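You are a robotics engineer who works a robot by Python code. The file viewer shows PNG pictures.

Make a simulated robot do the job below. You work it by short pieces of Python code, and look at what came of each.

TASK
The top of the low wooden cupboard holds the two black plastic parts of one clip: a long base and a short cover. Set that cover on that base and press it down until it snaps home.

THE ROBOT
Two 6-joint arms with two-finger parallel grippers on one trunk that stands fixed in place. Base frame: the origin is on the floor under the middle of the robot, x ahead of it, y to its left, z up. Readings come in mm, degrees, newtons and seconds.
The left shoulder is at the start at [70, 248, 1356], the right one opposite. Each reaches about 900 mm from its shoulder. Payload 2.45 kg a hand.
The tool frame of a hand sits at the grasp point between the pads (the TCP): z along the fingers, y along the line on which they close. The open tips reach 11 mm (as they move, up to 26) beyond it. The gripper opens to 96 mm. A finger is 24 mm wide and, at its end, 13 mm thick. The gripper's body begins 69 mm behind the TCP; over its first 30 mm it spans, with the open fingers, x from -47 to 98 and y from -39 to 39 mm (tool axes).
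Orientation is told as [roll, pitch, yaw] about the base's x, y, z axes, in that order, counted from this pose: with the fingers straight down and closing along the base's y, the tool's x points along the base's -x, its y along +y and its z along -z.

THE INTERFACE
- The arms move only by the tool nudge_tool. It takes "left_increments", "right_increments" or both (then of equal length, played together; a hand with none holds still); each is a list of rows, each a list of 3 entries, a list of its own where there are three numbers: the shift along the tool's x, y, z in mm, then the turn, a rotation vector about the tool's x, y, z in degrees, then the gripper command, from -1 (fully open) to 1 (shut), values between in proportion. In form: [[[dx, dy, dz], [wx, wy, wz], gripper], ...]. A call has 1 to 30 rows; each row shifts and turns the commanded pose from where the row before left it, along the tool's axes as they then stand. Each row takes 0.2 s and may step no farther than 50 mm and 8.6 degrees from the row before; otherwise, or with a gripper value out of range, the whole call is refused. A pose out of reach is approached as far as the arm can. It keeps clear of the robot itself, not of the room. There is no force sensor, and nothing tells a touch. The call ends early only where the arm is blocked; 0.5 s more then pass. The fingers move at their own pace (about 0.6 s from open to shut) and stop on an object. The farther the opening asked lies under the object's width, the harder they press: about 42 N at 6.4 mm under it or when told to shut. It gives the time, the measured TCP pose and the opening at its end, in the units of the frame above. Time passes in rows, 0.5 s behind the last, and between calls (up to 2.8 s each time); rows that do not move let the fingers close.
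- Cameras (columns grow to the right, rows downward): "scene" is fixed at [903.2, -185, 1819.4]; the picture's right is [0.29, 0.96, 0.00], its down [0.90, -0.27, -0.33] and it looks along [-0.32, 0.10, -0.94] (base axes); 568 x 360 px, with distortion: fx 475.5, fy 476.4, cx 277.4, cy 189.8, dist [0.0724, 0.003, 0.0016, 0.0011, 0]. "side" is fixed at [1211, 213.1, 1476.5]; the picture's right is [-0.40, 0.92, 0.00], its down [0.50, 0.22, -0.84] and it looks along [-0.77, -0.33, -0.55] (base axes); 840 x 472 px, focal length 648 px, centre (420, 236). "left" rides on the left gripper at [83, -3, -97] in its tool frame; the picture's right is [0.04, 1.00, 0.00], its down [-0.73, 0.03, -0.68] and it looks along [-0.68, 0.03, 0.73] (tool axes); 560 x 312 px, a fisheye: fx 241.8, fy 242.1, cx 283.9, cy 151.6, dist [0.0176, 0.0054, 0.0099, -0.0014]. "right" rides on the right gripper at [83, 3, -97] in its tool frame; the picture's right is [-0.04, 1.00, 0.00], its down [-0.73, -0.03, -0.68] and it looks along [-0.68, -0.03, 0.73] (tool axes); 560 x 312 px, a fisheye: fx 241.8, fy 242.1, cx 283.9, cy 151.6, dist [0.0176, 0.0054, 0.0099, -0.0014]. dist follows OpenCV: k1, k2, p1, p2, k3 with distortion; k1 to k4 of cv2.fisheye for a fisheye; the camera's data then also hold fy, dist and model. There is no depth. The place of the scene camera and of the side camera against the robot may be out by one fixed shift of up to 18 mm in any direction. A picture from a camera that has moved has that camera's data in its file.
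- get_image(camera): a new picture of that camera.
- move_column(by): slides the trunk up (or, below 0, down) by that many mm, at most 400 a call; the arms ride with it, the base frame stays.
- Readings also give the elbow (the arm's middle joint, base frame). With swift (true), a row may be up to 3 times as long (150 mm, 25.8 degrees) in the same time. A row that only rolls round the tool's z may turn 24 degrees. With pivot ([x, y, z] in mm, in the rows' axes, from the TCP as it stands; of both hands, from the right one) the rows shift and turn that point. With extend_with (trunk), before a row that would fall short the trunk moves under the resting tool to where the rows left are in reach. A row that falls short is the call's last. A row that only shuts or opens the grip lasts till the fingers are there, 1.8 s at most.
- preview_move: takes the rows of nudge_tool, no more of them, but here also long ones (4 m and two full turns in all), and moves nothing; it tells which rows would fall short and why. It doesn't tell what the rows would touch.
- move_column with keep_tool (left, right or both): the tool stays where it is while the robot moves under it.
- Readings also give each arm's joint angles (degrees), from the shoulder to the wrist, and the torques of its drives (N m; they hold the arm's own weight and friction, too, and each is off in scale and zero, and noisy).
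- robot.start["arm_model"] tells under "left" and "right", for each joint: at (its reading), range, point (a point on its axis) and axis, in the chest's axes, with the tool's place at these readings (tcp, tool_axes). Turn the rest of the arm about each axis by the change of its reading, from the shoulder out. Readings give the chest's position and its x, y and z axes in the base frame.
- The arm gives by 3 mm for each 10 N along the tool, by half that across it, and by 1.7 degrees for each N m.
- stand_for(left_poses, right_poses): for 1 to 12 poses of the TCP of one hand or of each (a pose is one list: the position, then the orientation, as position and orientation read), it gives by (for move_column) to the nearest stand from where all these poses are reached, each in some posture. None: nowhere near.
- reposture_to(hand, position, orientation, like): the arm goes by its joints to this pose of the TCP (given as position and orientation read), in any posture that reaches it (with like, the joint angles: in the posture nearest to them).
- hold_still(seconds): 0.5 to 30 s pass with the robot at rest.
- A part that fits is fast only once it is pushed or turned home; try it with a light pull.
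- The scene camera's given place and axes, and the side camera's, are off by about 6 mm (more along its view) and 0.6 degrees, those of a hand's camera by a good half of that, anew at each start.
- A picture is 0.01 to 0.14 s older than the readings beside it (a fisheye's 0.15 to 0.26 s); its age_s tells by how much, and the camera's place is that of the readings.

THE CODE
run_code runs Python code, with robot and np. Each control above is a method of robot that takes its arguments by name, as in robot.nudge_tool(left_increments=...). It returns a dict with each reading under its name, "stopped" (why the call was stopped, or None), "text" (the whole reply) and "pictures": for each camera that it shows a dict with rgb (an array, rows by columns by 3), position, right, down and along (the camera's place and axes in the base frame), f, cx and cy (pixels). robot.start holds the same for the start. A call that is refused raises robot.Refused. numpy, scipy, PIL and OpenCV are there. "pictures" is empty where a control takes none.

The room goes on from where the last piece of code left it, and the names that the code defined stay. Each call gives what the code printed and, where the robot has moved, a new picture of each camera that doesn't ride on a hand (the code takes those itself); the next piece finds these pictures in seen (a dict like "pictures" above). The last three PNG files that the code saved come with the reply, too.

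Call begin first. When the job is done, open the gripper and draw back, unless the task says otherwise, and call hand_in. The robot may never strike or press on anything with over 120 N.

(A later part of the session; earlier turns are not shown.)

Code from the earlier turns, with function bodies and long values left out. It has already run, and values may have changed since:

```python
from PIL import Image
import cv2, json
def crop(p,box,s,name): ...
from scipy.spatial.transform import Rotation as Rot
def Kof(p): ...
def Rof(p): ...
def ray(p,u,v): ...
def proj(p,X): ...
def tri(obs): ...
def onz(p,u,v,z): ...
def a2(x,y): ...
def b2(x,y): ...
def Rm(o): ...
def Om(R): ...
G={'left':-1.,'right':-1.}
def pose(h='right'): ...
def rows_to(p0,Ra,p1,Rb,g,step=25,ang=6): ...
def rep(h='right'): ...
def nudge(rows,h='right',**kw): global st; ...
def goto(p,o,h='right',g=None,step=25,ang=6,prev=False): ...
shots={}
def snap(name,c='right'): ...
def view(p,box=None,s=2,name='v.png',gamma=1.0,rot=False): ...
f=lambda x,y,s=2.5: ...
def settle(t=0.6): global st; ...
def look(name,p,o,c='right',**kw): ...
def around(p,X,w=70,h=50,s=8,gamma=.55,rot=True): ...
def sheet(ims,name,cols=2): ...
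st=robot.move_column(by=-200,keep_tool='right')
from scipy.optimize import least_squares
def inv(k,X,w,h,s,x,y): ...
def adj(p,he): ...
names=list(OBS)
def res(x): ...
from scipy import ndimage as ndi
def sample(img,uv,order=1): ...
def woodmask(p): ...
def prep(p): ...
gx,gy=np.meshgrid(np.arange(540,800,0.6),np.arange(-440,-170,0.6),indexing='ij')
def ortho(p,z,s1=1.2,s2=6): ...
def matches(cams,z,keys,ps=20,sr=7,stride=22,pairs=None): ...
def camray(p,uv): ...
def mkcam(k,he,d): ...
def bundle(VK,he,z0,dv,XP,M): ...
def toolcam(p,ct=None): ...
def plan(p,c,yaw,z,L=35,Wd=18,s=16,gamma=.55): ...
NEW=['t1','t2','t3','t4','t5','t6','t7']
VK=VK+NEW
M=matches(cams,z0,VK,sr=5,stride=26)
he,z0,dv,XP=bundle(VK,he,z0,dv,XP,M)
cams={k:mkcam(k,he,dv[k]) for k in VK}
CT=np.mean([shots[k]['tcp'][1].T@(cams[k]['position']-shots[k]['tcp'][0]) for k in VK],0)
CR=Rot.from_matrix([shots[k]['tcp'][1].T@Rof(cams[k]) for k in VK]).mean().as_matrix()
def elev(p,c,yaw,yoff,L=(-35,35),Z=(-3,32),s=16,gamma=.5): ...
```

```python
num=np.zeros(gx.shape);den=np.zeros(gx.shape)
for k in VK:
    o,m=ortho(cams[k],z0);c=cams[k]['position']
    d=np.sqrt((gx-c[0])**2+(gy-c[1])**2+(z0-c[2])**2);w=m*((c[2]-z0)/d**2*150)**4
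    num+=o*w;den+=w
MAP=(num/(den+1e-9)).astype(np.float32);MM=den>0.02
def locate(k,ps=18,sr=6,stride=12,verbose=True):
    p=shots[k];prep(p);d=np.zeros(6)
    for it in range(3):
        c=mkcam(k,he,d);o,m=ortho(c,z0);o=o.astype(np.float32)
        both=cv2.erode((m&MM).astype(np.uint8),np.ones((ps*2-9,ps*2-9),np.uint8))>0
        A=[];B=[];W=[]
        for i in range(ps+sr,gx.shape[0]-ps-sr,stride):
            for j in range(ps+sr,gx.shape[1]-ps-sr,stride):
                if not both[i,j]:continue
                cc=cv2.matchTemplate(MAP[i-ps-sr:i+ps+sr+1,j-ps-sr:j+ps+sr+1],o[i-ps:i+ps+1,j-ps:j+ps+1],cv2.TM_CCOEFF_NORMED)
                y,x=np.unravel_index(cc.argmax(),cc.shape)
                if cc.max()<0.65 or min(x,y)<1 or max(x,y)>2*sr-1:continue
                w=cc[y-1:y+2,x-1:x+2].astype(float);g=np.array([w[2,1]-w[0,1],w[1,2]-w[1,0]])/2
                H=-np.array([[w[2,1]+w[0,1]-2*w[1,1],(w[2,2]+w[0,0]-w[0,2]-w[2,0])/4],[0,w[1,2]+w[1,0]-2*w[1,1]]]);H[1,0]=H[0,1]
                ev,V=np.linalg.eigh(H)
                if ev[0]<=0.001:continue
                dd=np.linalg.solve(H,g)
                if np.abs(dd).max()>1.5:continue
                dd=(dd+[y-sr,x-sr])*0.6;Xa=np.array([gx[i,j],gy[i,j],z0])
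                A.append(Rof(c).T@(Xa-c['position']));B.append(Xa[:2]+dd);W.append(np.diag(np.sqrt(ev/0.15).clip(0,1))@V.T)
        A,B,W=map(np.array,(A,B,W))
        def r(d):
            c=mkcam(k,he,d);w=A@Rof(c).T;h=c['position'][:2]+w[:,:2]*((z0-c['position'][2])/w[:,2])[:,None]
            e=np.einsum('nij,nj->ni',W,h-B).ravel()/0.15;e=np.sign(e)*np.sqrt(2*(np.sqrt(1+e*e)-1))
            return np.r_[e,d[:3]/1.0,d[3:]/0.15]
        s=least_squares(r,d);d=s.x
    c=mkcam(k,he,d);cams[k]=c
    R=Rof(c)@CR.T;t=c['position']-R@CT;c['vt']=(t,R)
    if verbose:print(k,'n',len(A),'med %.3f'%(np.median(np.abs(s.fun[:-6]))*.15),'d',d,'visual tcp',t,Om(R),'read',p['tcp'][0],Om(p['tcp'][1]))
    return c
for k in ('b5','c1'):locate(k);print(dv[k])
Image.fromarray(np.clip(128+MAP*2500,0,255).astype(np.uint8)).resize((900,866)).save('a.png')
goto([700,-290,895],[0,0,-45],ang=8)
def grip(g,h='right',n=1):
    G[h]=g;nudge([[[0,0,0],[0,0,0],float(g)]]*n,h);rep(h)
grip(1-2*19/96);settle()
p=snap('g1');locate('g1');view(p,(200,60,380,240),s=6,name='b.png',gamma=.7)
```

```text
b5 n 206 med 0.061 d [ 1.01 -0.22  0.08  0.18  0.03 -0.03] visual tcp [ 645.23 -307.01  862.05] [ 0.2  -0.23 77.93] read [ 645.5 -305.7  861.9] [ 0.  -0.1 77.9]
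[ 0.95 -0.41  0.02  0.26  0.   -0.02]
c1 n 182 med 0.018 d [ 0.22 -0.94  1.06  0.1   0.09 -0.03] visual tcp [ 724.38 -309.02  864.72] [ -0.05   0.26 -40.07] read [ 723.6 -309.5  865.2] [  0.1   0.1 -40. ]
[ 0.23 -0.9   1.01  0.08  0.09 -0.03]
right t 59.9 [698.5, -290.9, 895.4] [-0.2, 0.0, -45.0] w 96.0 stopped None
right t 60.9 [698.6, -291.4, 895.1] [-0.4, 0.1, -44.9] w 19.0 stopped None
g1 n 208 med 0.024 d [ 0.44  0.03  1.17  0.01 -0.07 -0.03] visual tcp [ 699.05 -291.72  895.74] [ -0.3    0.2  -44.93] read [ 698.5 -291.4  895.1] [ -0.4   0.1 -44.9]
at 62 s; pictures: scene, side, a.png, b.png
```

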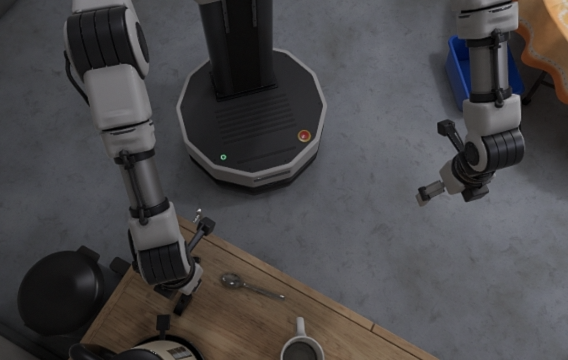

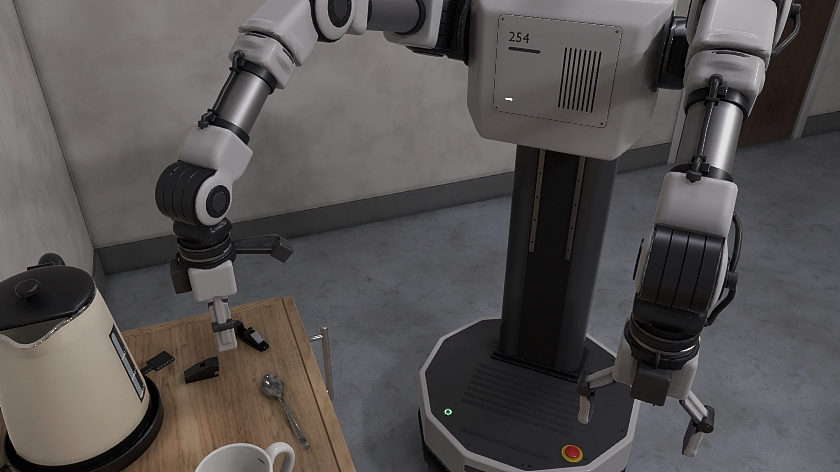

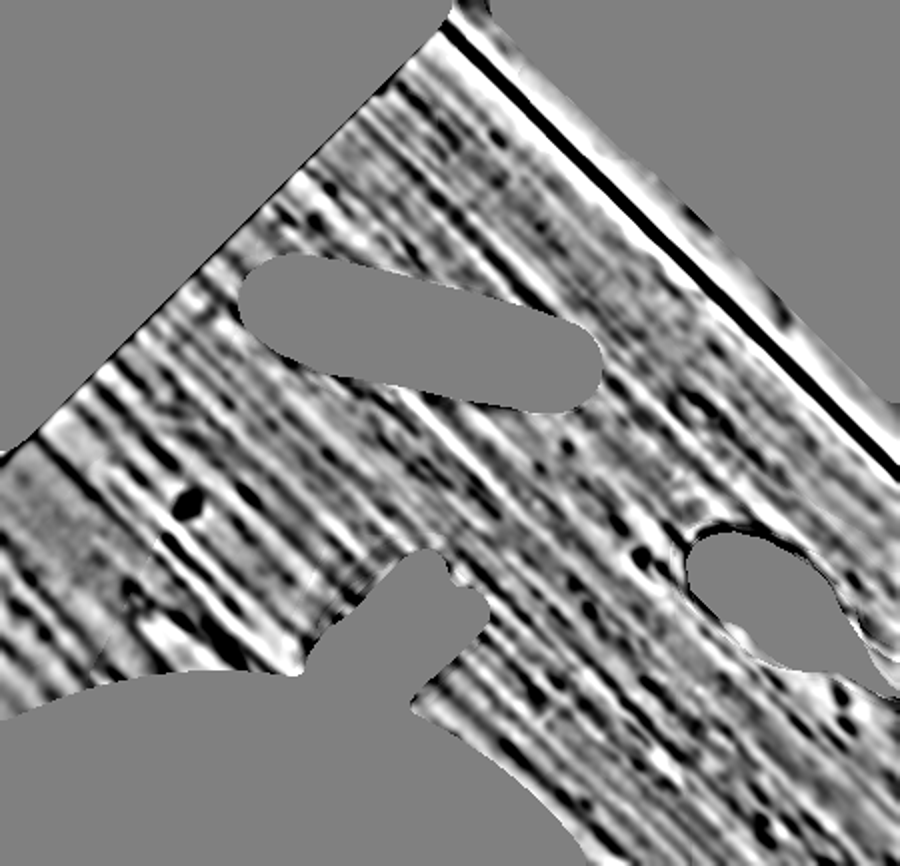

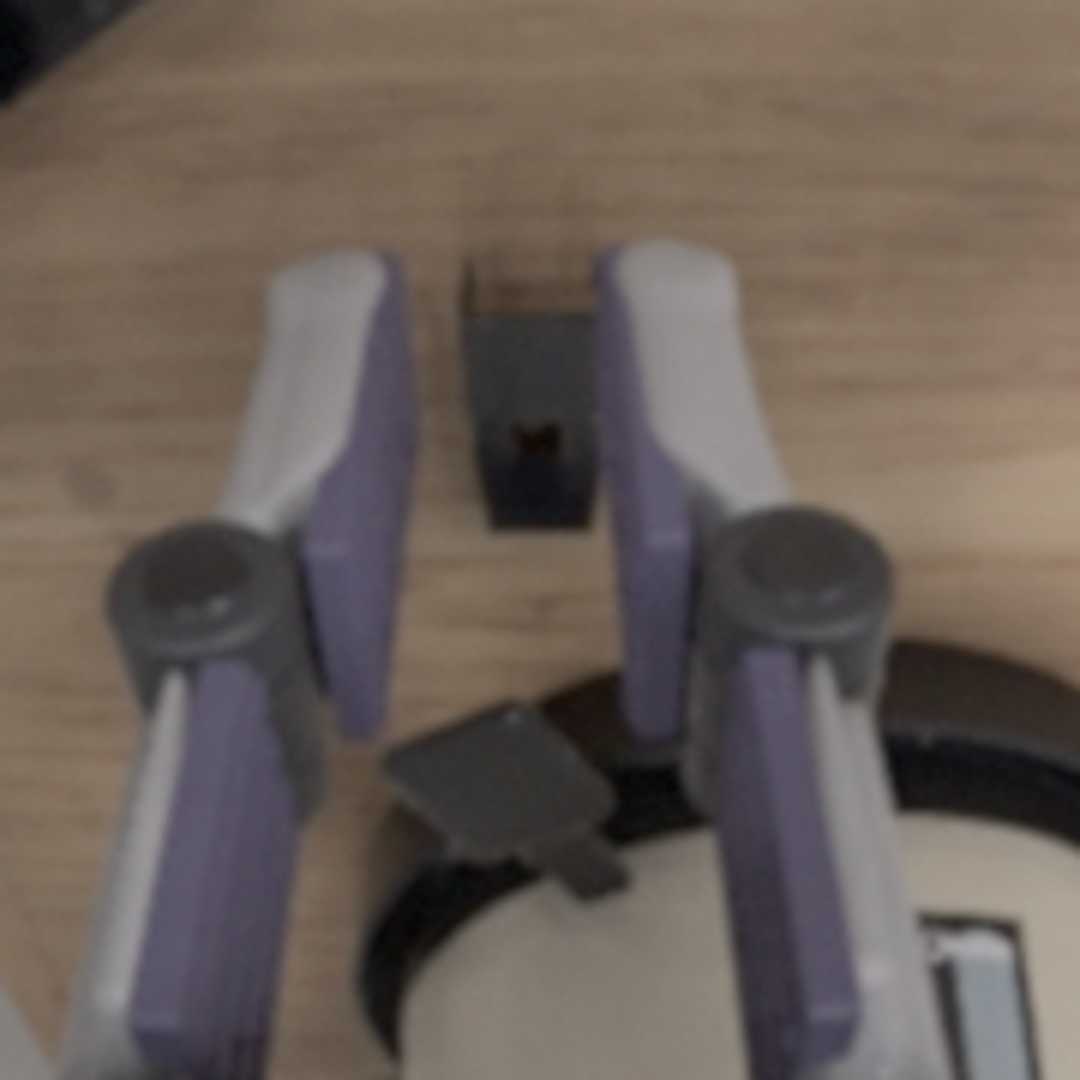

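```python
tc=toolcam(shots['g1'])
g6=lambda x,y:(200+x/6-.5,60+y/6-.5)
for n,uv,x in [('L near',g6(402,257),11),('L far',g6(420,425),-11),('R near',g6(598,250),11),('R far',g6(597,420),-11)]:
    o,d=ray(tc,*uv);print(n,o+d*(x-o[0])/d[0])
for n,uv,x in [('open L near',f(493,302),11),('L far',f(520,375),-11),('R near',f(926,288),11),('R far',f(908,362),-11)]:
    o,d=ray(tc,*uv);print(n,o+d*(x-o[0])/d[0])
# switch corners
for n,a,b in [('sw1',(572,505),(658,505)),('sw2',(645,510),(725,478))]:
    print(n,*tri([(cams['r4'],*f(*a)),(cams['r5'],*f(*b))]))
# kettle base ring
pts=np.array([onz(cams['r5'],*f(*uv),z0) for uv in [(690,484),(760,461),(830,455),(900,468)]]);print(pts)
A=np.c_[2*pts[:,:2],np.ones(4)];s=np.linalg.lstsq(A,(pts[:,:2]**2).sum(1),rcond=None)[0];print('kettle',s[:2],np.sqrt(s[2]+s[0]**2+s[1]**2))
```

```text
L near [11.   -9.74 24.51]
L far [-11.    -9.62  25.19]
R near [11.    9.89 24.66]
R far [-11.     9.79  25.19]
open L near [ 11.   -49.43   8.96]
L far [-11.   -48.01   7.92]
R near [11.   49.63  9.35]
R far [-11.    49.06   8.94]
sw1 [ 745.39 -368.62  857.01] [0.8 0.8]
sw2 [ 749.9  -342.14  855.88] [0.55 0.55]
[[ 778.94 -384.84  821.09]
 [ 785.98 -352.42  821.09]
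 [ 802.04 -328.17  821.09]
 [ 830.5  -309.5   821.09]]
kettle [ 860.21 -385.05] 81.21728905944376
at 62 s; pictures: none, as the robot has not moved
```

```python
cnt=[0]
def vis(name=None,verbose=True):
    cnt[0]+=1;name=name or 'v%d'%cnt[0];snap(name);c=locate(name,verbose=verbose);c['name']=name;return c
def vmove(c,t,o,step=10,ang=3):
    t0,Ra=c['vt'];Rb=Rm(o) if np.ndim(o)==1 else o
    nudge(rows_to(t0,Ra,np.array(t,float),Rb,G['right'],step,ang));settle()
CY=-44.8;HOLE=np.array([727.3,-316.3,840.5])
ec=np.array([np.cos(np.radians(CY)),np.sin(np.radians(CY)),0])
GP=HOLE-3*ec
grip(1-2*38/96)
vmove(cams['g1'],[GP[0],GP[1],878],[0,0,CY]);c=vis()
vmove(c,[GP[0],GP[1],874],[0,0,CY]);c=vis()
print('target',GP)
view(c,(200,40,380,220),s=6,name='b.png',gamma=.7,rot=True)
plan(c,HOLE,CY,840.5,30,22,14).save('a.png')
```

```text
right t 62.2 [698.9, -291.1, 895.0] [-0.4, 0.0, -44.9] w 38.0 stopped None
v1 n 192 med 0.021 d [ 0.63  0.21  1.17  0.04  0.05 -0.06] visual tcp [ 726.   -312.06  876.5 ] [ -0.12  -0.21 -44.97] read [ 725.1 -312.4  876.4] [ -0.1  -0.3 -45. ]
v2 n 193 med 0.021 d [-1.18 -0.62  0.79  0.17  0.01 -0.09] visual tcp [ 724.87 -314.08  874.61] [  0.29   0.13 -44.96] read [ 724.9 -313.5  875. ] [  0.2   0.  -45. ]
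target [ 725.17 -314.19  840.5 ]
at 66 s; pictures: scene, side, b.png, a.png
```

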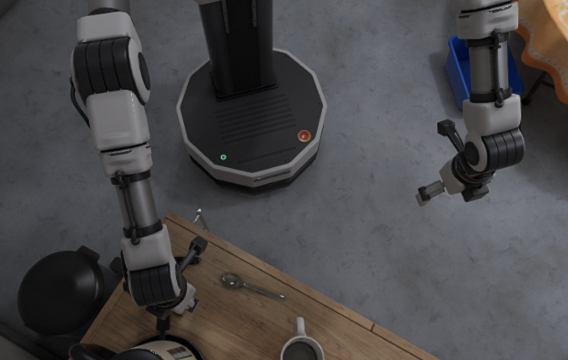

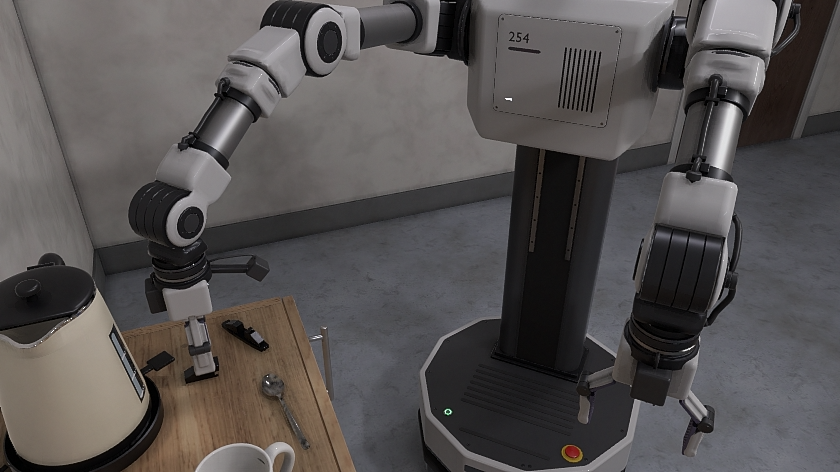

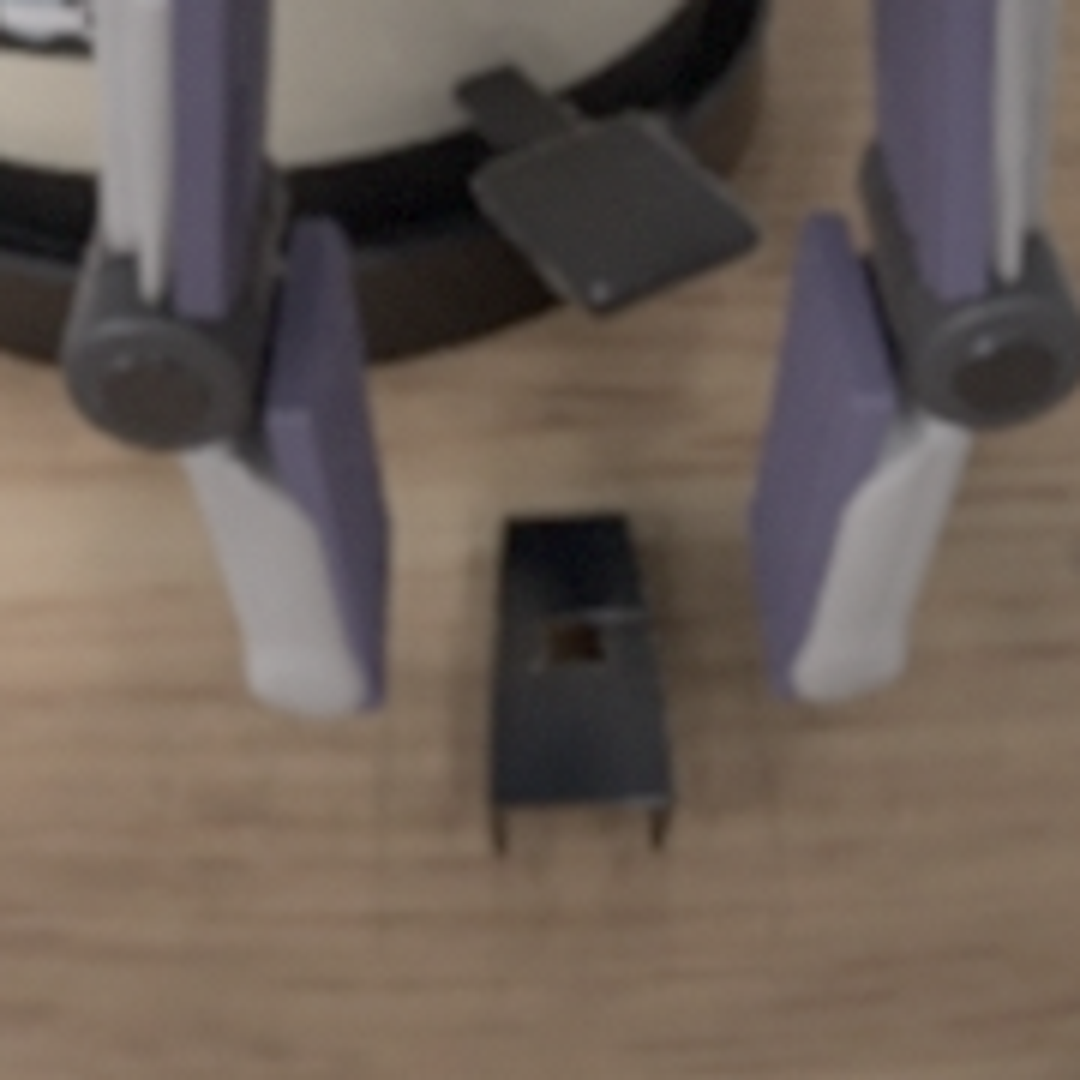

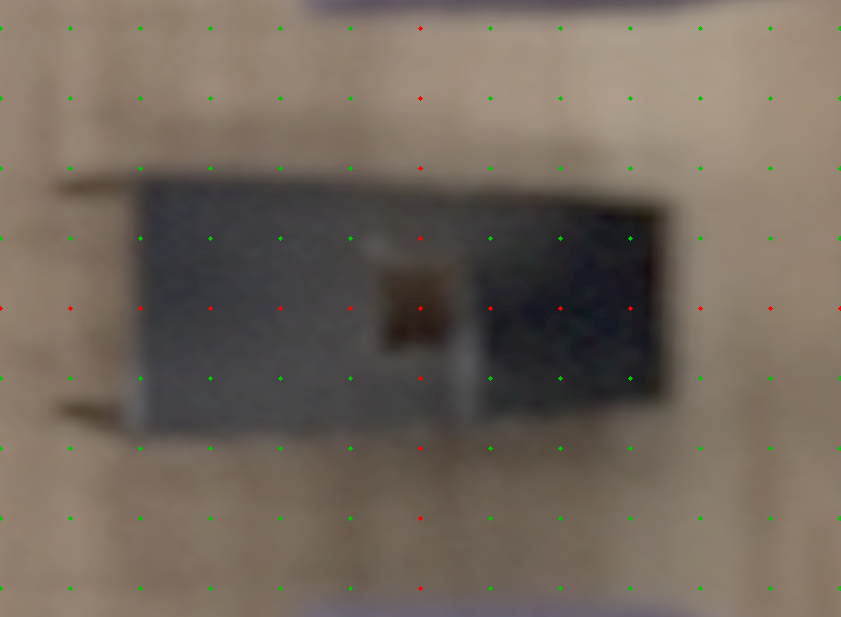

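```python
vmove(c,[GP[0],GP[1],857],[0,0,CY],step=5);c=vis()
vmove(c,[GP[0],GP[1],851],[0,0,CY],step=2);c=vis()
print('target',GP)
view(c,(200,40,380,220),s=6,name='b.png',gamma=.7,rot=True)
plan(c,HOLE,CY,840.5,30,22,14).save('a.png')
```

```text
v3 n 186 med 0.018 d [-0.25  0.14  0.05  0.06  0.04 -0.01] visual tcp [ 724.92 -314.74  856.7 ] [ -0.25   0.06 -44.44] read [ 725.2 -314.9  856.8] [ -0.3  -0.1 -44.4]
v4 n 189 med 0.019 d [ 1.57  0.31 -0.7   0.04  0.02  0.05] visual tcp [ 724.83 -313.87  852.1 ] [  0.36  -0.13 -44.96] read [ 723.2 -313.8  850.9] [  0.4  -0.2 -44.9]
target [ 725.17 -314.19  840.5 ]
at 69 s; pictures: scene, side, b.png, a.png
```

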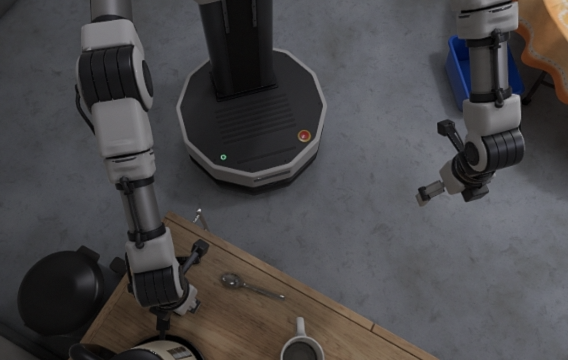

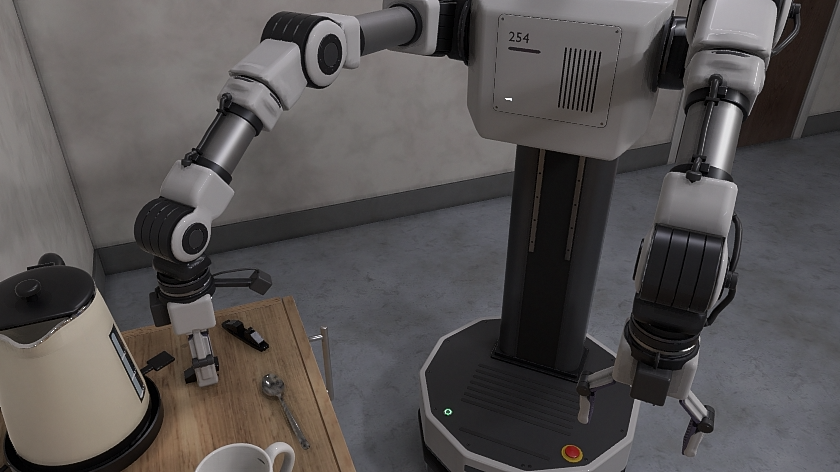

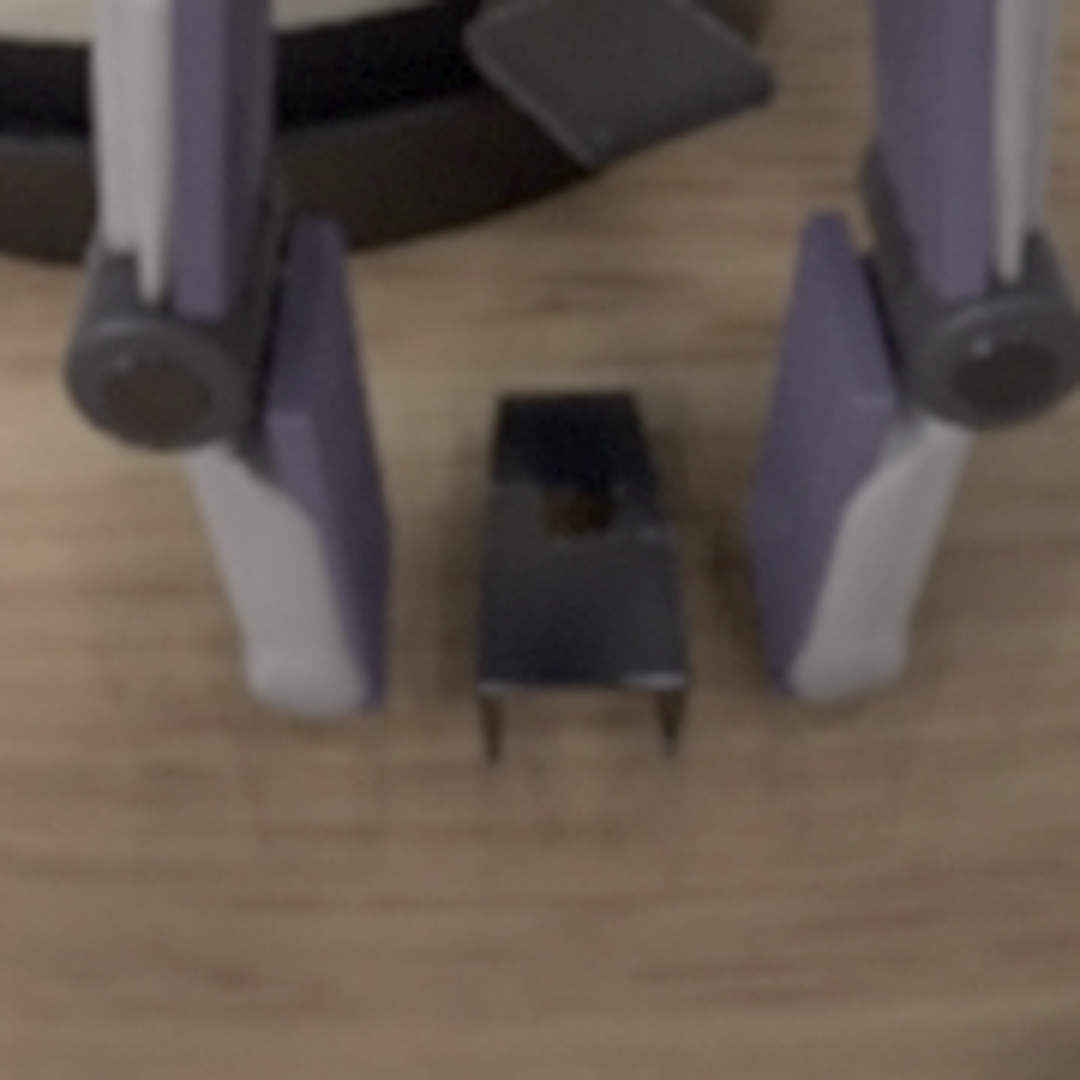

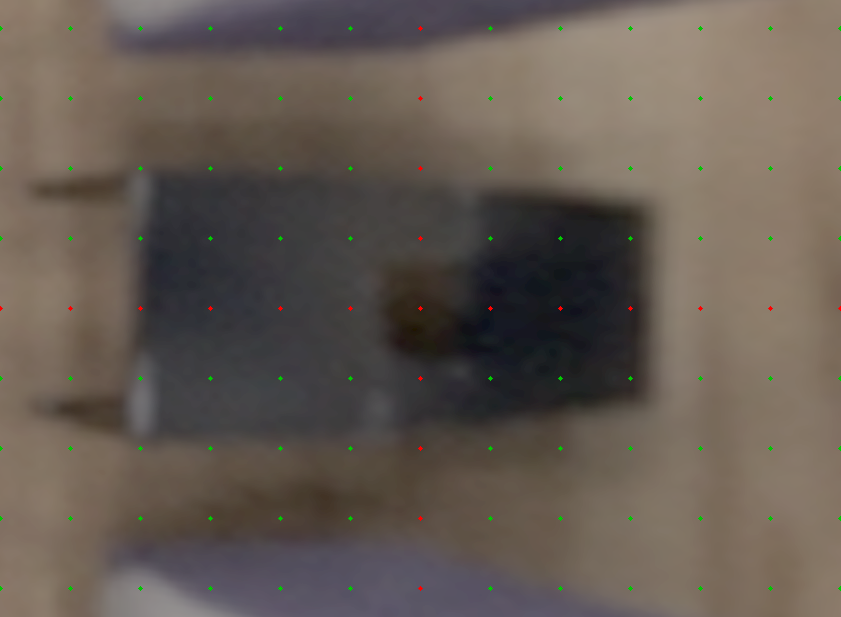

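```python
gw=lambda w:1-2*w/96
nudge([[[0,0,0],[0,0,0],gw(w)] for w in (32,26,22,18,14,10)]+[[[0,0,0],[0,0,0],1.0]]);G['right']=1.0;settle();rep()
c=vis('held0')
view(c,(220,60,360,200),s=7,name='b.png',gamma=.6,rot=True)
sheet([plan(cams['v4'],HOLE,CY,840.5,30,14,18),plan(c,HOLE,CY,840.5,30,14,18)],'a.png',1)
```

```text
right t 72.3 [724.2, -314.8, 851.7] [0.4, -0.3, -44.9] w 19.2 stopped None
held0 n 230 med 0.023 d [ 1.86 -0.65  1.76  0.02 -0.01 -0.04] visual tcp [ 724.93 -314.52  851.76] [  0.4   -0.21 -44.9 ] read [ 724.2 -314.8  851.7] [  0.4  -0.3 -44.9]
at 72 s; pictures: scene, side, b.png, a.png
```

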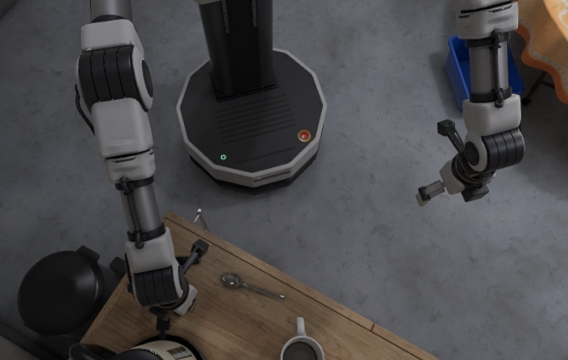

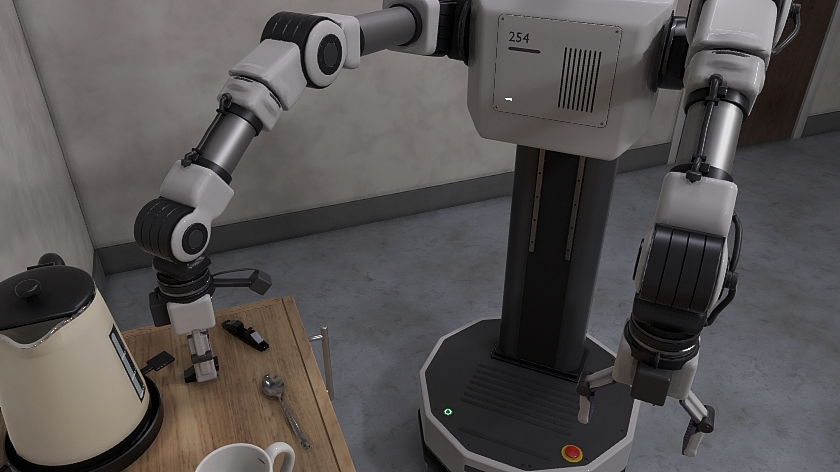

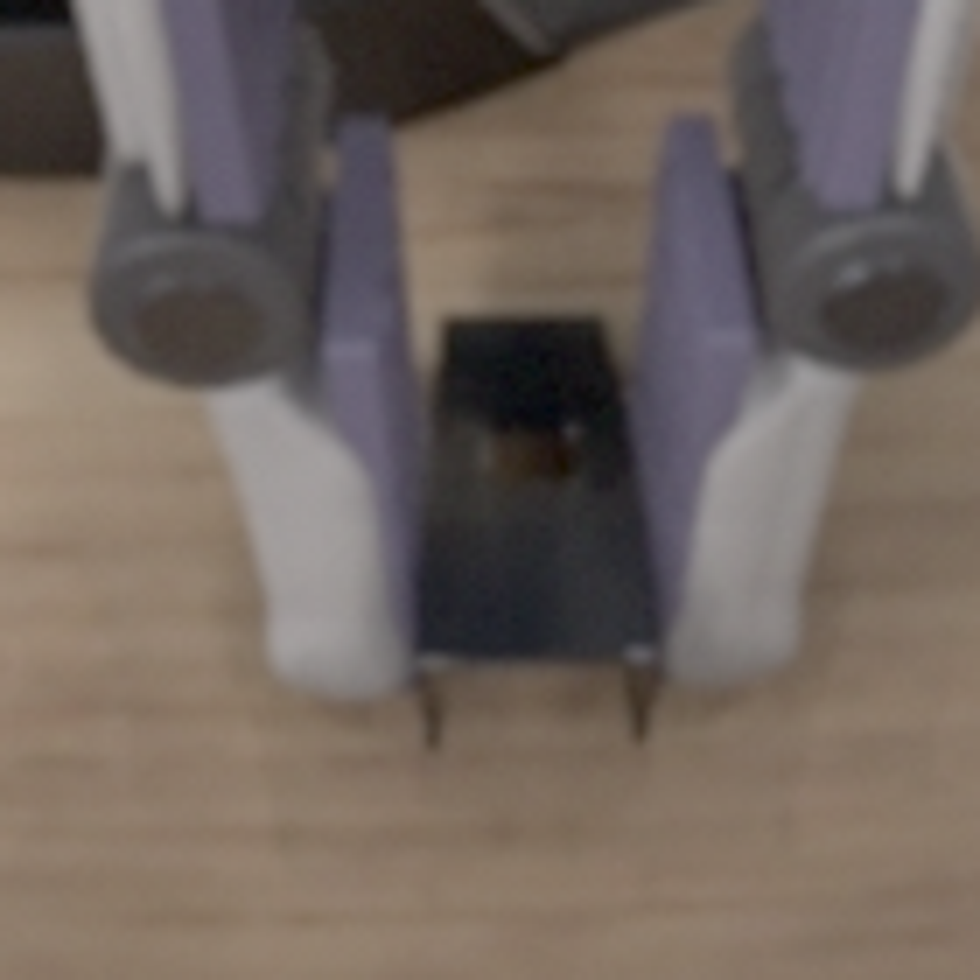

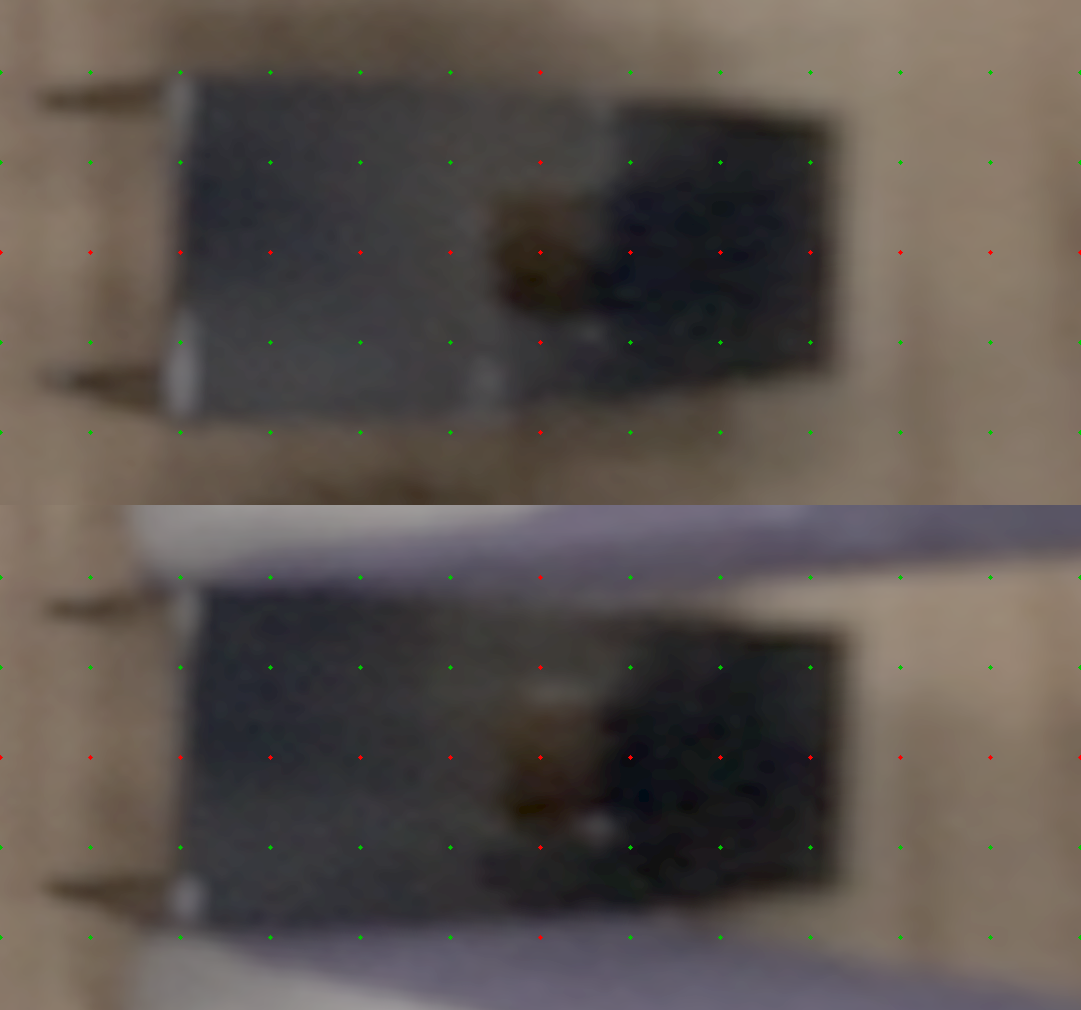

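```python
t,R=c['vt']
vmove(c,t+[0,0,8],R,step=3);c=vis('held1')
vmove(c,t-25*ec+[0,0,45],R,step=8);c=vis('held2');rep()
ims=[]
for k in ('held0','held1','held2'):
    a=(255*(shots[k]['rgb']/255.)**.55).astype(np.uint8)
    ims.append(Image.fromarray(a).crop((255,85,315,165)).resize((600,800),Image.BICUBIC).rotate(180))
sheet(ims,'a.png',3)
```

```text
held1 n 223 med 0.021 d [ 0.23 -0.27  0.5   0.14  0.01  0.02] visual tcp [ 724.68 -313.63  859.95] [  0.43  -0.24 -44.9 ] read [ 723.8 -312.9  859.8] [  0.4  -0.3 -44.9]
held2 n 229 med 0.025 d [ 0.11  1.21  0.98  0.14  0.08 -0.02] visual tcp [ 707.68 -298.48  898.36] [  0.26   0.15 -44.9 ] read [ 707.3 -298.6  897.5] [  0.2   0.  -44.9]
right t 76.3 [707.3, -298.6, 897.5] [0.2, 0.0, -44.9] w 19.2 stopped None
at 76 s; pictures: scene, side, a.png
```

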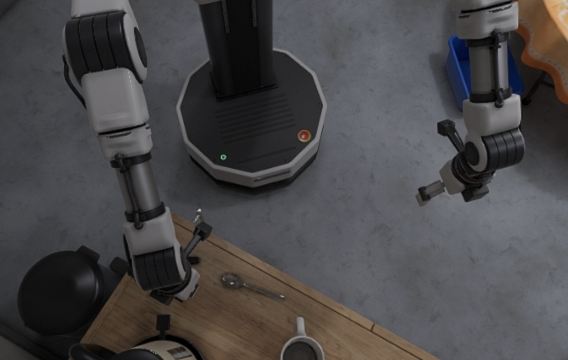

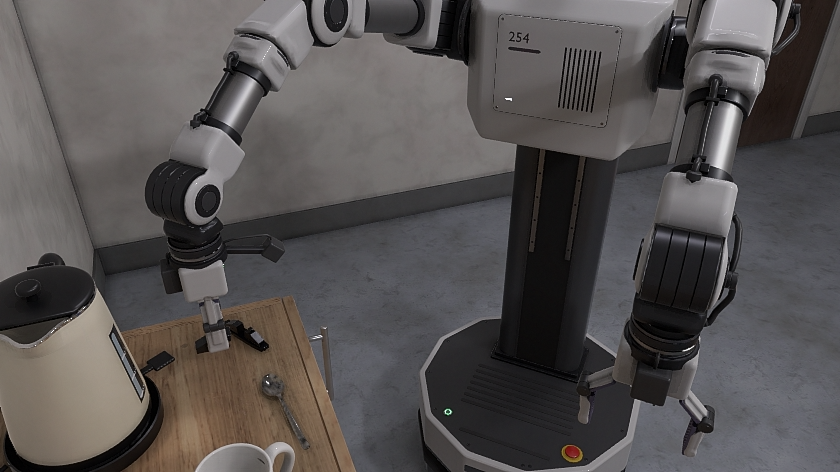

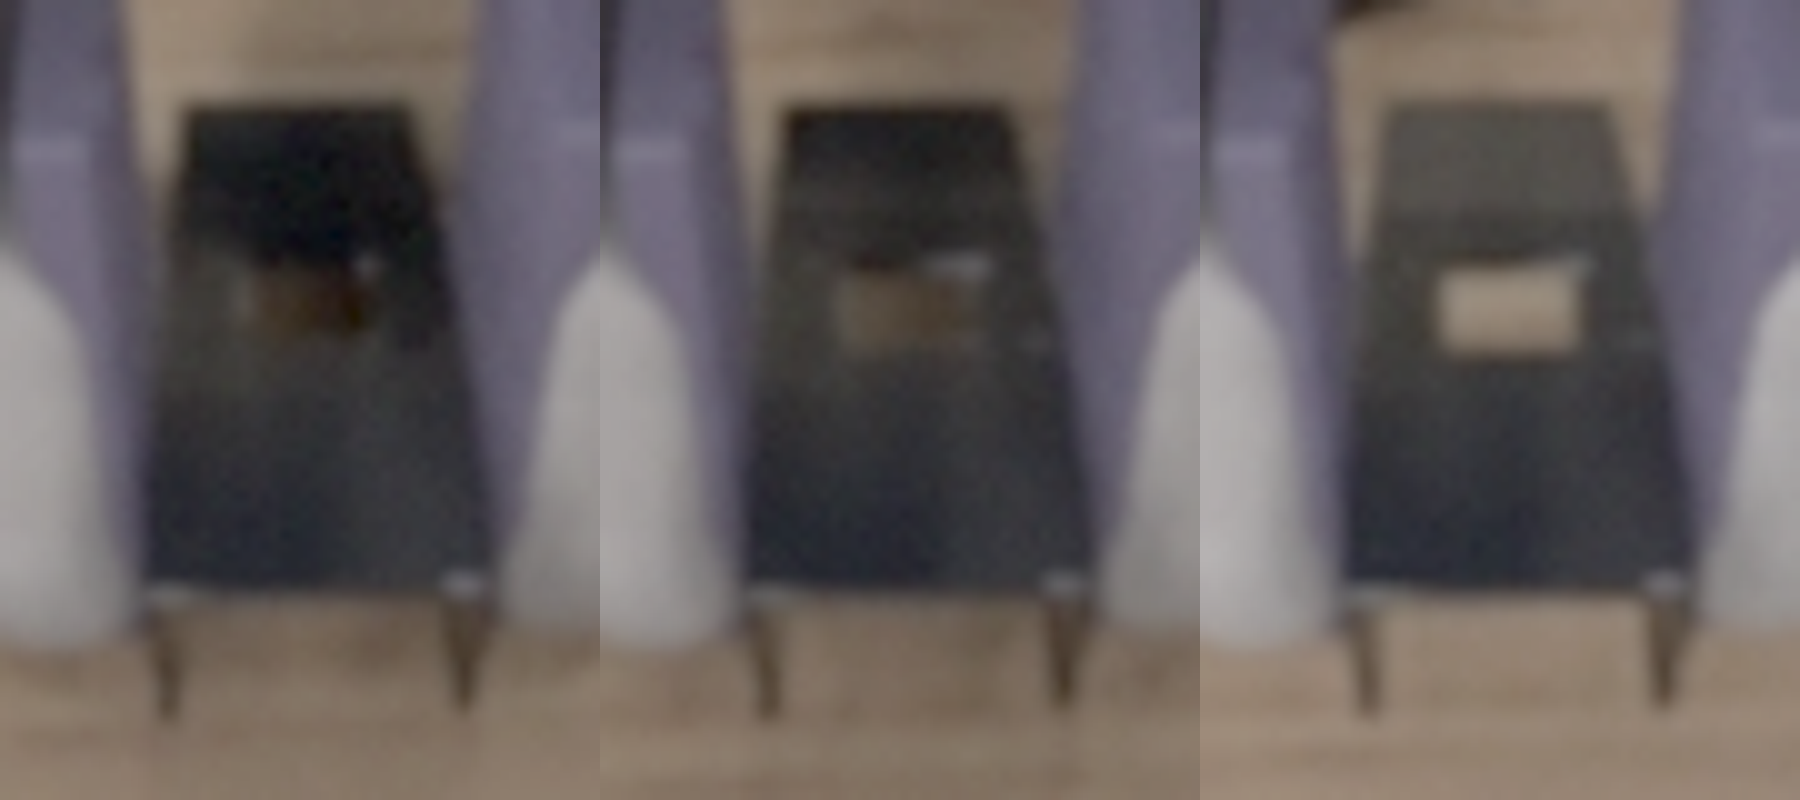

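```python
def frame(c,yaw):
    a=np.radians(yaw);return np.array([c[0],c[1],z0]),np.array([[np.cos(a),-np.sin(a),0],[np.sin(a),np.cos(a),0],[0,0,1]])
def edge(p,F,a,d,L=1.8,sign=0,along=None,n=1):
    # strongest edge on the line a+t*d (object frame); returns t
    ts=np.arange(-L-.3,L+.31,.05);prof=0
    g=p['rgb'].astype(float).mean(2)
    for s in (np.linspace(-1,1,n) if n>1 else [0]):
        X=np.array(a,float)+ts[:,None]*np.array(d,float)+(s*np.array(along,float) if along is not None else 0)
        uv=proj(p,X@F[1].T+F[0]);prof=prof+ndi.map_coordinates(g,[uv[:,1],uv[:,0]],order=3,mode='nearest')
    gr=ndi.gaussian_filter1d(prof/n,3,order=1)/.05;gr=np.abs(gr) if sign==0 else gr*sign
    gr[:6]=0;gr[-6:]=0;i=gr.argmax();w=np.clip(gr-gr[i]*.5,0,None)*(np.abs(ts-ts[i])<.9)
    return (w*ts).sum()/w.sum(),gr[i]
FC=frame(HOLE,CY)
h2=dict(cams['held0']);h2['rgb']=shots['held2']['rgb']
def covermeas(p,F):
    out=[]
    for s,zz,hw in [(-17,19.6,9.3),(-10,19.6,9.2),(-4,19.5,9),(6,18,8.7),(15,14.5,8.3),(22,10.7,7.9)]:
        l,_=edge(p,F,[s,hw,zz],[0,1,0],sign=1,along=[1.5,0,0],n=5);r,_=edge(p,F,[s,-hw,zz],[0,-1,0],sign=1,along=[1.5,0,0],n=5)
        out.append('s%d c%.2f w%.1f'%(s,(l-r)/2,2*hw+l+r))
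    t=[edge(p,F,[-20.3,y,19.6],[-1,0,0],sign=1,along=[0,1.5,0],n=5)[0] for y in (-4,4)]
    e=[edge(p,F,[25.7,y,9],[1,0,0],L=2.5,sign=1,along=[0,1.5,0],n=5)[0] for y in (-4,4)]
    print(out,'tall',-20.3-np.array(t),'low',25.7+np.array(e))
for k in ('c1','v2','v3','v4','held0'):print(k,end=' ');covermeas(cams[k],FC)
print('h2',end=' ');covermeas(h2,FC)
print('hole near',-2.8-edge(h2,FC,[-2.8,0,19.5],[-1,0,0],sign=-1,along=[0,2,0],n=5)[0],'far',2.8+edge(h2,FC,[2.8,0,19.0],[1,0,0],sign=-1,along=[0,2,0],n=5)[0],
 'L',3.4+edge(h2,FC,[0,3.4,19.3],[0,1,0],sign=-1,along=[1,0,0],n=5)[0],'R',-3.4-edge(h2,FC,[0,-3.4,19.3],[0,-1,0],sign=-1,along=[1,0,0],n=5)[0])
BY=76.3;POST=XP['post'].copy();FB=frame(POST,BY)
for k in ('b5','b6'):
    p=cams[k];print(k,'post',-2.6-edge(p,FB,[-2.6,0,26.4],[-1,0,0],sign=-1,along=[0,2,0],n=5)[0],2.6+edge(p,FB,[2.6,0,26.4],[1,0,0],sign=-1,along=[0,2,0],n=5)[0],3.1+edge(p,FB,[0,3.1,26.4],[0,1,0],sign=-1,along=[1.5,0,0],n=5)[0],-3.1-edge(p,FB,[0,-3.1,26.4],[0,-1,0],sign=-1,along=[1.5,0,0],n=5)[0])
for k in ('b3','t4','t3'):
    p=cams[k];print(k,'post along',-2.6-edge(p,FB,[-2.6,-1.5,26.4],[-1,0,0],sign=1,along=[0,.7,0],n=5)[0],2.6+edge(p,FB,[2.6,-1.5,26.4],[1,0,0],sign=1,along=[0,.7,0],n=5)[0],'far',-3.1-edge(p,FB,[0,-3.1,26.4],[0,-1,0],sign=1,along=[1,0,0],n=5)[0])
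for k in ('b1','b5','b6'):
    out=[]
    for s,hw in [(-60,7.3),(-18,9.3),(-10,9.2),(0,9),(10,8.5),(24,7.5)]:
        l,_=edge(cams[k],FB,[s,hw,5],[0,1,0],sign=1,along=[1.5,0,0],n=5);r,_=edge(cams[k],FB,[s,-hw,5],[0,-1,0],sign=1,along=[1.5,0,0],n=5)
        out.append('s%d c%.2f w%.1f'%(s,(l-r)/2,2*hw+l+r))
    print(k,out)
sheet([plan(h2,HOLE,CY,840.5,30,14,18),plan(cams['b6'],POST,BY,847.5,30,14,18)],'a.png',1)
```

```text
c1 ['s-17 c0.29 w19.2', 's-10 c0.24 w18.9', 's-4 c0.24 w17.9', 's6 c0.16 w17.4', 's15 c0.11 w16.6', 's22 c0.05 w16.5'] tall [-19.85 -20.82] low [26.5  26.51]
v2 ['s-17 c0.15 w19.1', 's-10 c0.19 w18.8', 's-4 c0.23 w18.3', 's6 c0.39 w17.0', 's15 c0.28 w16.6', 's22 c0.22 w16.0'] tall [-20.05 -20.77] low [26.59 26.25]
v3 ['s-17 c0.14 w19.3', 's-10 c0.15 w18.9', 's-4 c0.22 w17.3', 's6 c0.17 w17.4', 's15 c0.21 w16.5', 's22 c0.19 w16.4'] tall [-19.61 -20.82] low [26.69 26.65]
v4 ['s-17 c0.13 w19.5', 's-10 c0.07 w19.1', 's-4 c0.51 w18.6', 's6 c0.12 w17.2', 's15 c0.26 w16.6', 's22 c0.12 w16.2'] tall [-19.31 -20.32] low [26.69 26.75]
held0 ['s-17 c-0.22 w20.1', 's-10 c0.19 w20.0', 's-4 c0.51 w20.1', 's6 c-0.40 w17.3', 's15 c-0.44 w16.6', 's22 c-0.45 w16.4'] tall [-20.56 -19.94] low [27.04 27.33]
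h2 ['s-17 c-0.20 w20.0', 's-10 c0.21 w19.9', 's-4 c0.49 w20.3', 's6 c-0.31 w17.0', 's15 c-0.42 w16.7', 's22 c-0.43 w16.4'] tall [-20.56 -20.11] low [27.34 27.55]
hole near -3.0572737393586156 far 3.298033434219727 L 3.611611566807739 R -4.15492490308904
b5 post -2.3689156136467666 2.876510029406198 2.5064305330384684 -3.3175894619684345
b6 post -2.3172717941734047 2.235111254736309 2.7103335997857023 -3.160419653060644
b3 post along -2.9259757633676555 2.4015473766616364 far -3.0014076325380303
t4 post along -2.6815601748557842 2.698904896173766 far -3.515080485812546
t3 post along -2.7321866919075823 2.678068411017968 far -3.3510632701442935
b1 ['s-60 c0.13 w15.1', 's-18 c-0.07 w18.4', 's-10 c-0.03 w18.4', 's0 c-0.09 w18.2', 's10 c-0.08 w17.5', 's24 c-0.17 w15.1']
b5 ['s-60 c-0.17 w14.8', 's-18 c-0.23 w18.5', 's-10 c-0.23 w18.6', 's0 c-0.33 w18.3', 's10 c-0.32 w18.2', 's24 c0.62 w13.7']
b6 ['s-60 c0.10 w17.5', 's-18 c-0.15 w18.7', 's-10 c-0.11 w18.5', 's0 c-0.12 w18.2', 's10 c-0.18 w17.9', 's24 c-0.24 w15.2']
at 76 s; pictures: a.png
```

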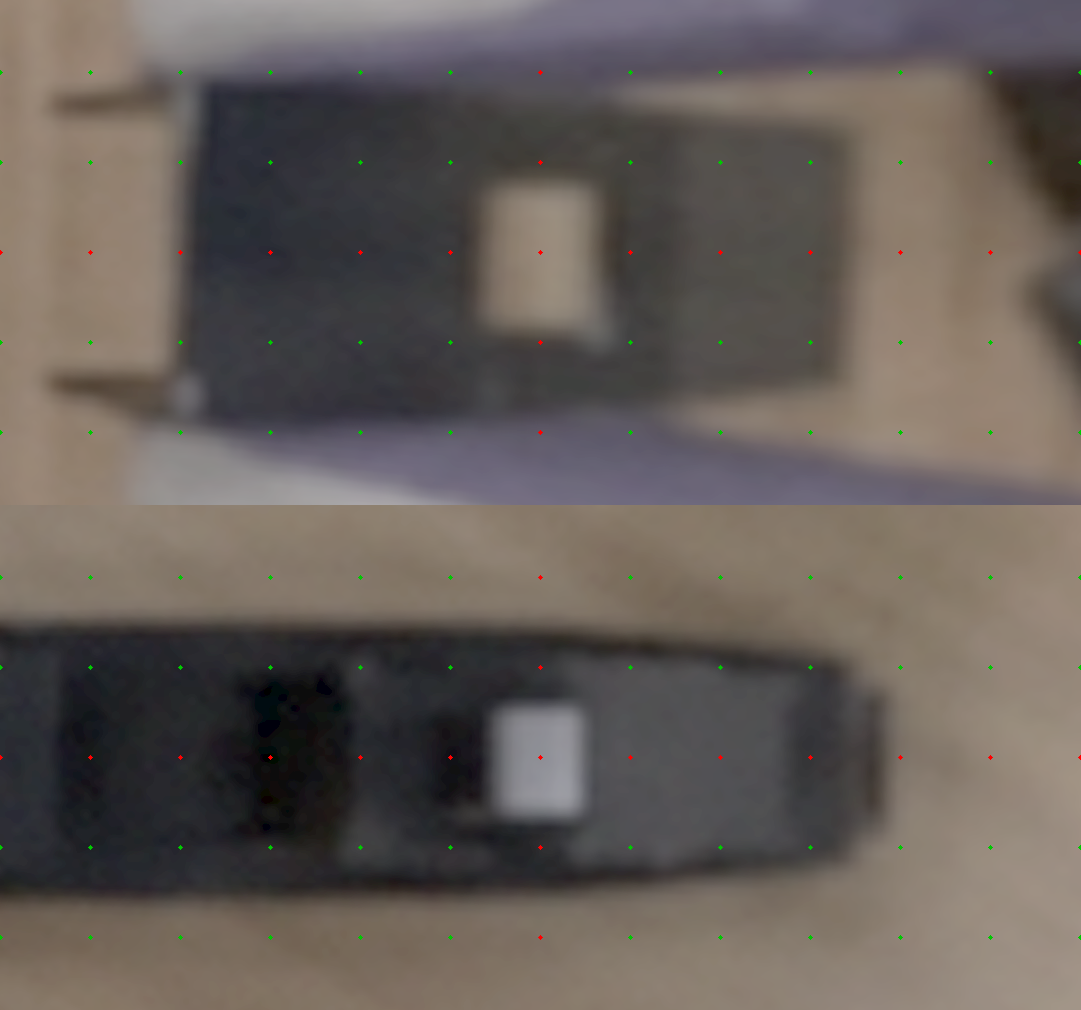

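```python
Fc=frame(FC[0]+FC[1]@[0.35,-0.25,0],CY-0.55)
t,R=cams['held0']['vt']
CIN=(R.T@(Fc[0]-t),R.T@Fc[1]);print('cover in tool',CIN[0])
FB=frame(POST+frame(POST,BY)[1]@[0,-0.2,0],76.15)
def target(h,FB_=None,off=(0,0)):
    F=FB_ or FB
    R=F[1]@CIN[1].T;return F[0]+F[1]@[off[0],off[1],h]-R@CIN[0],R
def err(c,F=None):
    F=F or FB
    t,R=c['vt'];e=F[1].T@(t+R@CIN[0]-F[0]);a=np.degrees(Rot.from_matrix(F[1].T@R@CIN[1]).as_rotvec())
    print('  cover in base frame: along %.2f lat %.2f h %.2f'%tuple(e),'rot',a);return e,a
t,R=target(48);print(t,Om(R))
goto([665,-298,900],[0,0,-44],step=15)
goto(t,R,ang=8);settle();c=vis();err(c)
vmove(c,*target(37),step=4);c=vis();err(c);rep()
view(c,(200,0,380,200),s=5,name='b.png',gamma=.6,rot=True)
def basemeas(p,F=None,ss=[(-60,7.3),(-50,8.2),(-40,8.8),(-18,9.3),(-10,9.2)]):
    F=F or FB;out=[]
    for s,hw in ss:
        l,_=edge(p,F,[s,hw,5],[0,1,0],sign=1,along=[1.5,0,0],n=5);r,_=edge(p,F,[s,-hw,5],[0,-1,0],sign=1,along=[1.5,0,0],n=5)
        out.append('s%d c%.2f w%.1f'%(s,(l-r)/2,2*hw+l+r))
    print(out)
basemeas(c);basemeas(cams['b5'])
sheet([plan(cams['b5'],FB[0]-FB[1][:,0]*20,76.15,z0+5.5,55,14,12),plan(c,FB[0]-FB[1][:,0]*20,76.15,z0+5.5,55,14,12)],'a.png',1)
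```

```text
cover in tool [-3.18 -0.06 30.69]
[ 643.59 -298.9   899.77] [ 0.4  -0.21 76.6 ]
right t 78.0 [666.9, -297.0, 899.4] [-0.1, -0.3, -43.9] w 19.2 stopped None
right t 81.7 [641.8, -298.2, 899.5] [0.7, -0.3, 76.5] w 19.2 stopped None
v8 n 208 med 0.050 d [-1.64 -0.41  0.94  0.29  0.08  0.09] visual tcp [ 642.13 -300.08  900.27] [ 0.87 -0.57 76.34] read [ 641.8 -298.2  899.7] [ 0.7 -0.3 76.3]
  cover in base frame: along -1.30 lat 1.37 h 48.53 rot [ 0.47 -0.35 -0.26]
v9 n 206 med 0.047 d [-0.48 -0.54  0.93  0.35  0.24  0.03] visual tcp [ 643.99 -298.79  888.82] [ 0.13 -0.51 76.83] read [ 643.3 -297.3  887.3] [-0.1 -0.1 76.8]
  cover in base frame: along 0.37 lat -0.49 h 37.07 rot [-0.27 -0.31  0.23]
right t 83.9 [643.3, -297.3, 887.3] [-0.1, -0.1, 76.8] w 19.2 stopped None
['s-60 c-0.13 w14.5', 's-50 c-0.14 w16.9', 's-40 c-0.10 w18.5', 's-18 c-0.13 w18.3', 's-10 c-0.12 w18.4']
['s-60 c-0.13 w14.8', 's-50 c-0.10 w17.1', 's-40 c-0.10 w18.4', 's-18 c-0.08 w18.5', 's-10 c-0.05 w18.6']
at 84 s; pictures: scene, side, b.png, a.png
```

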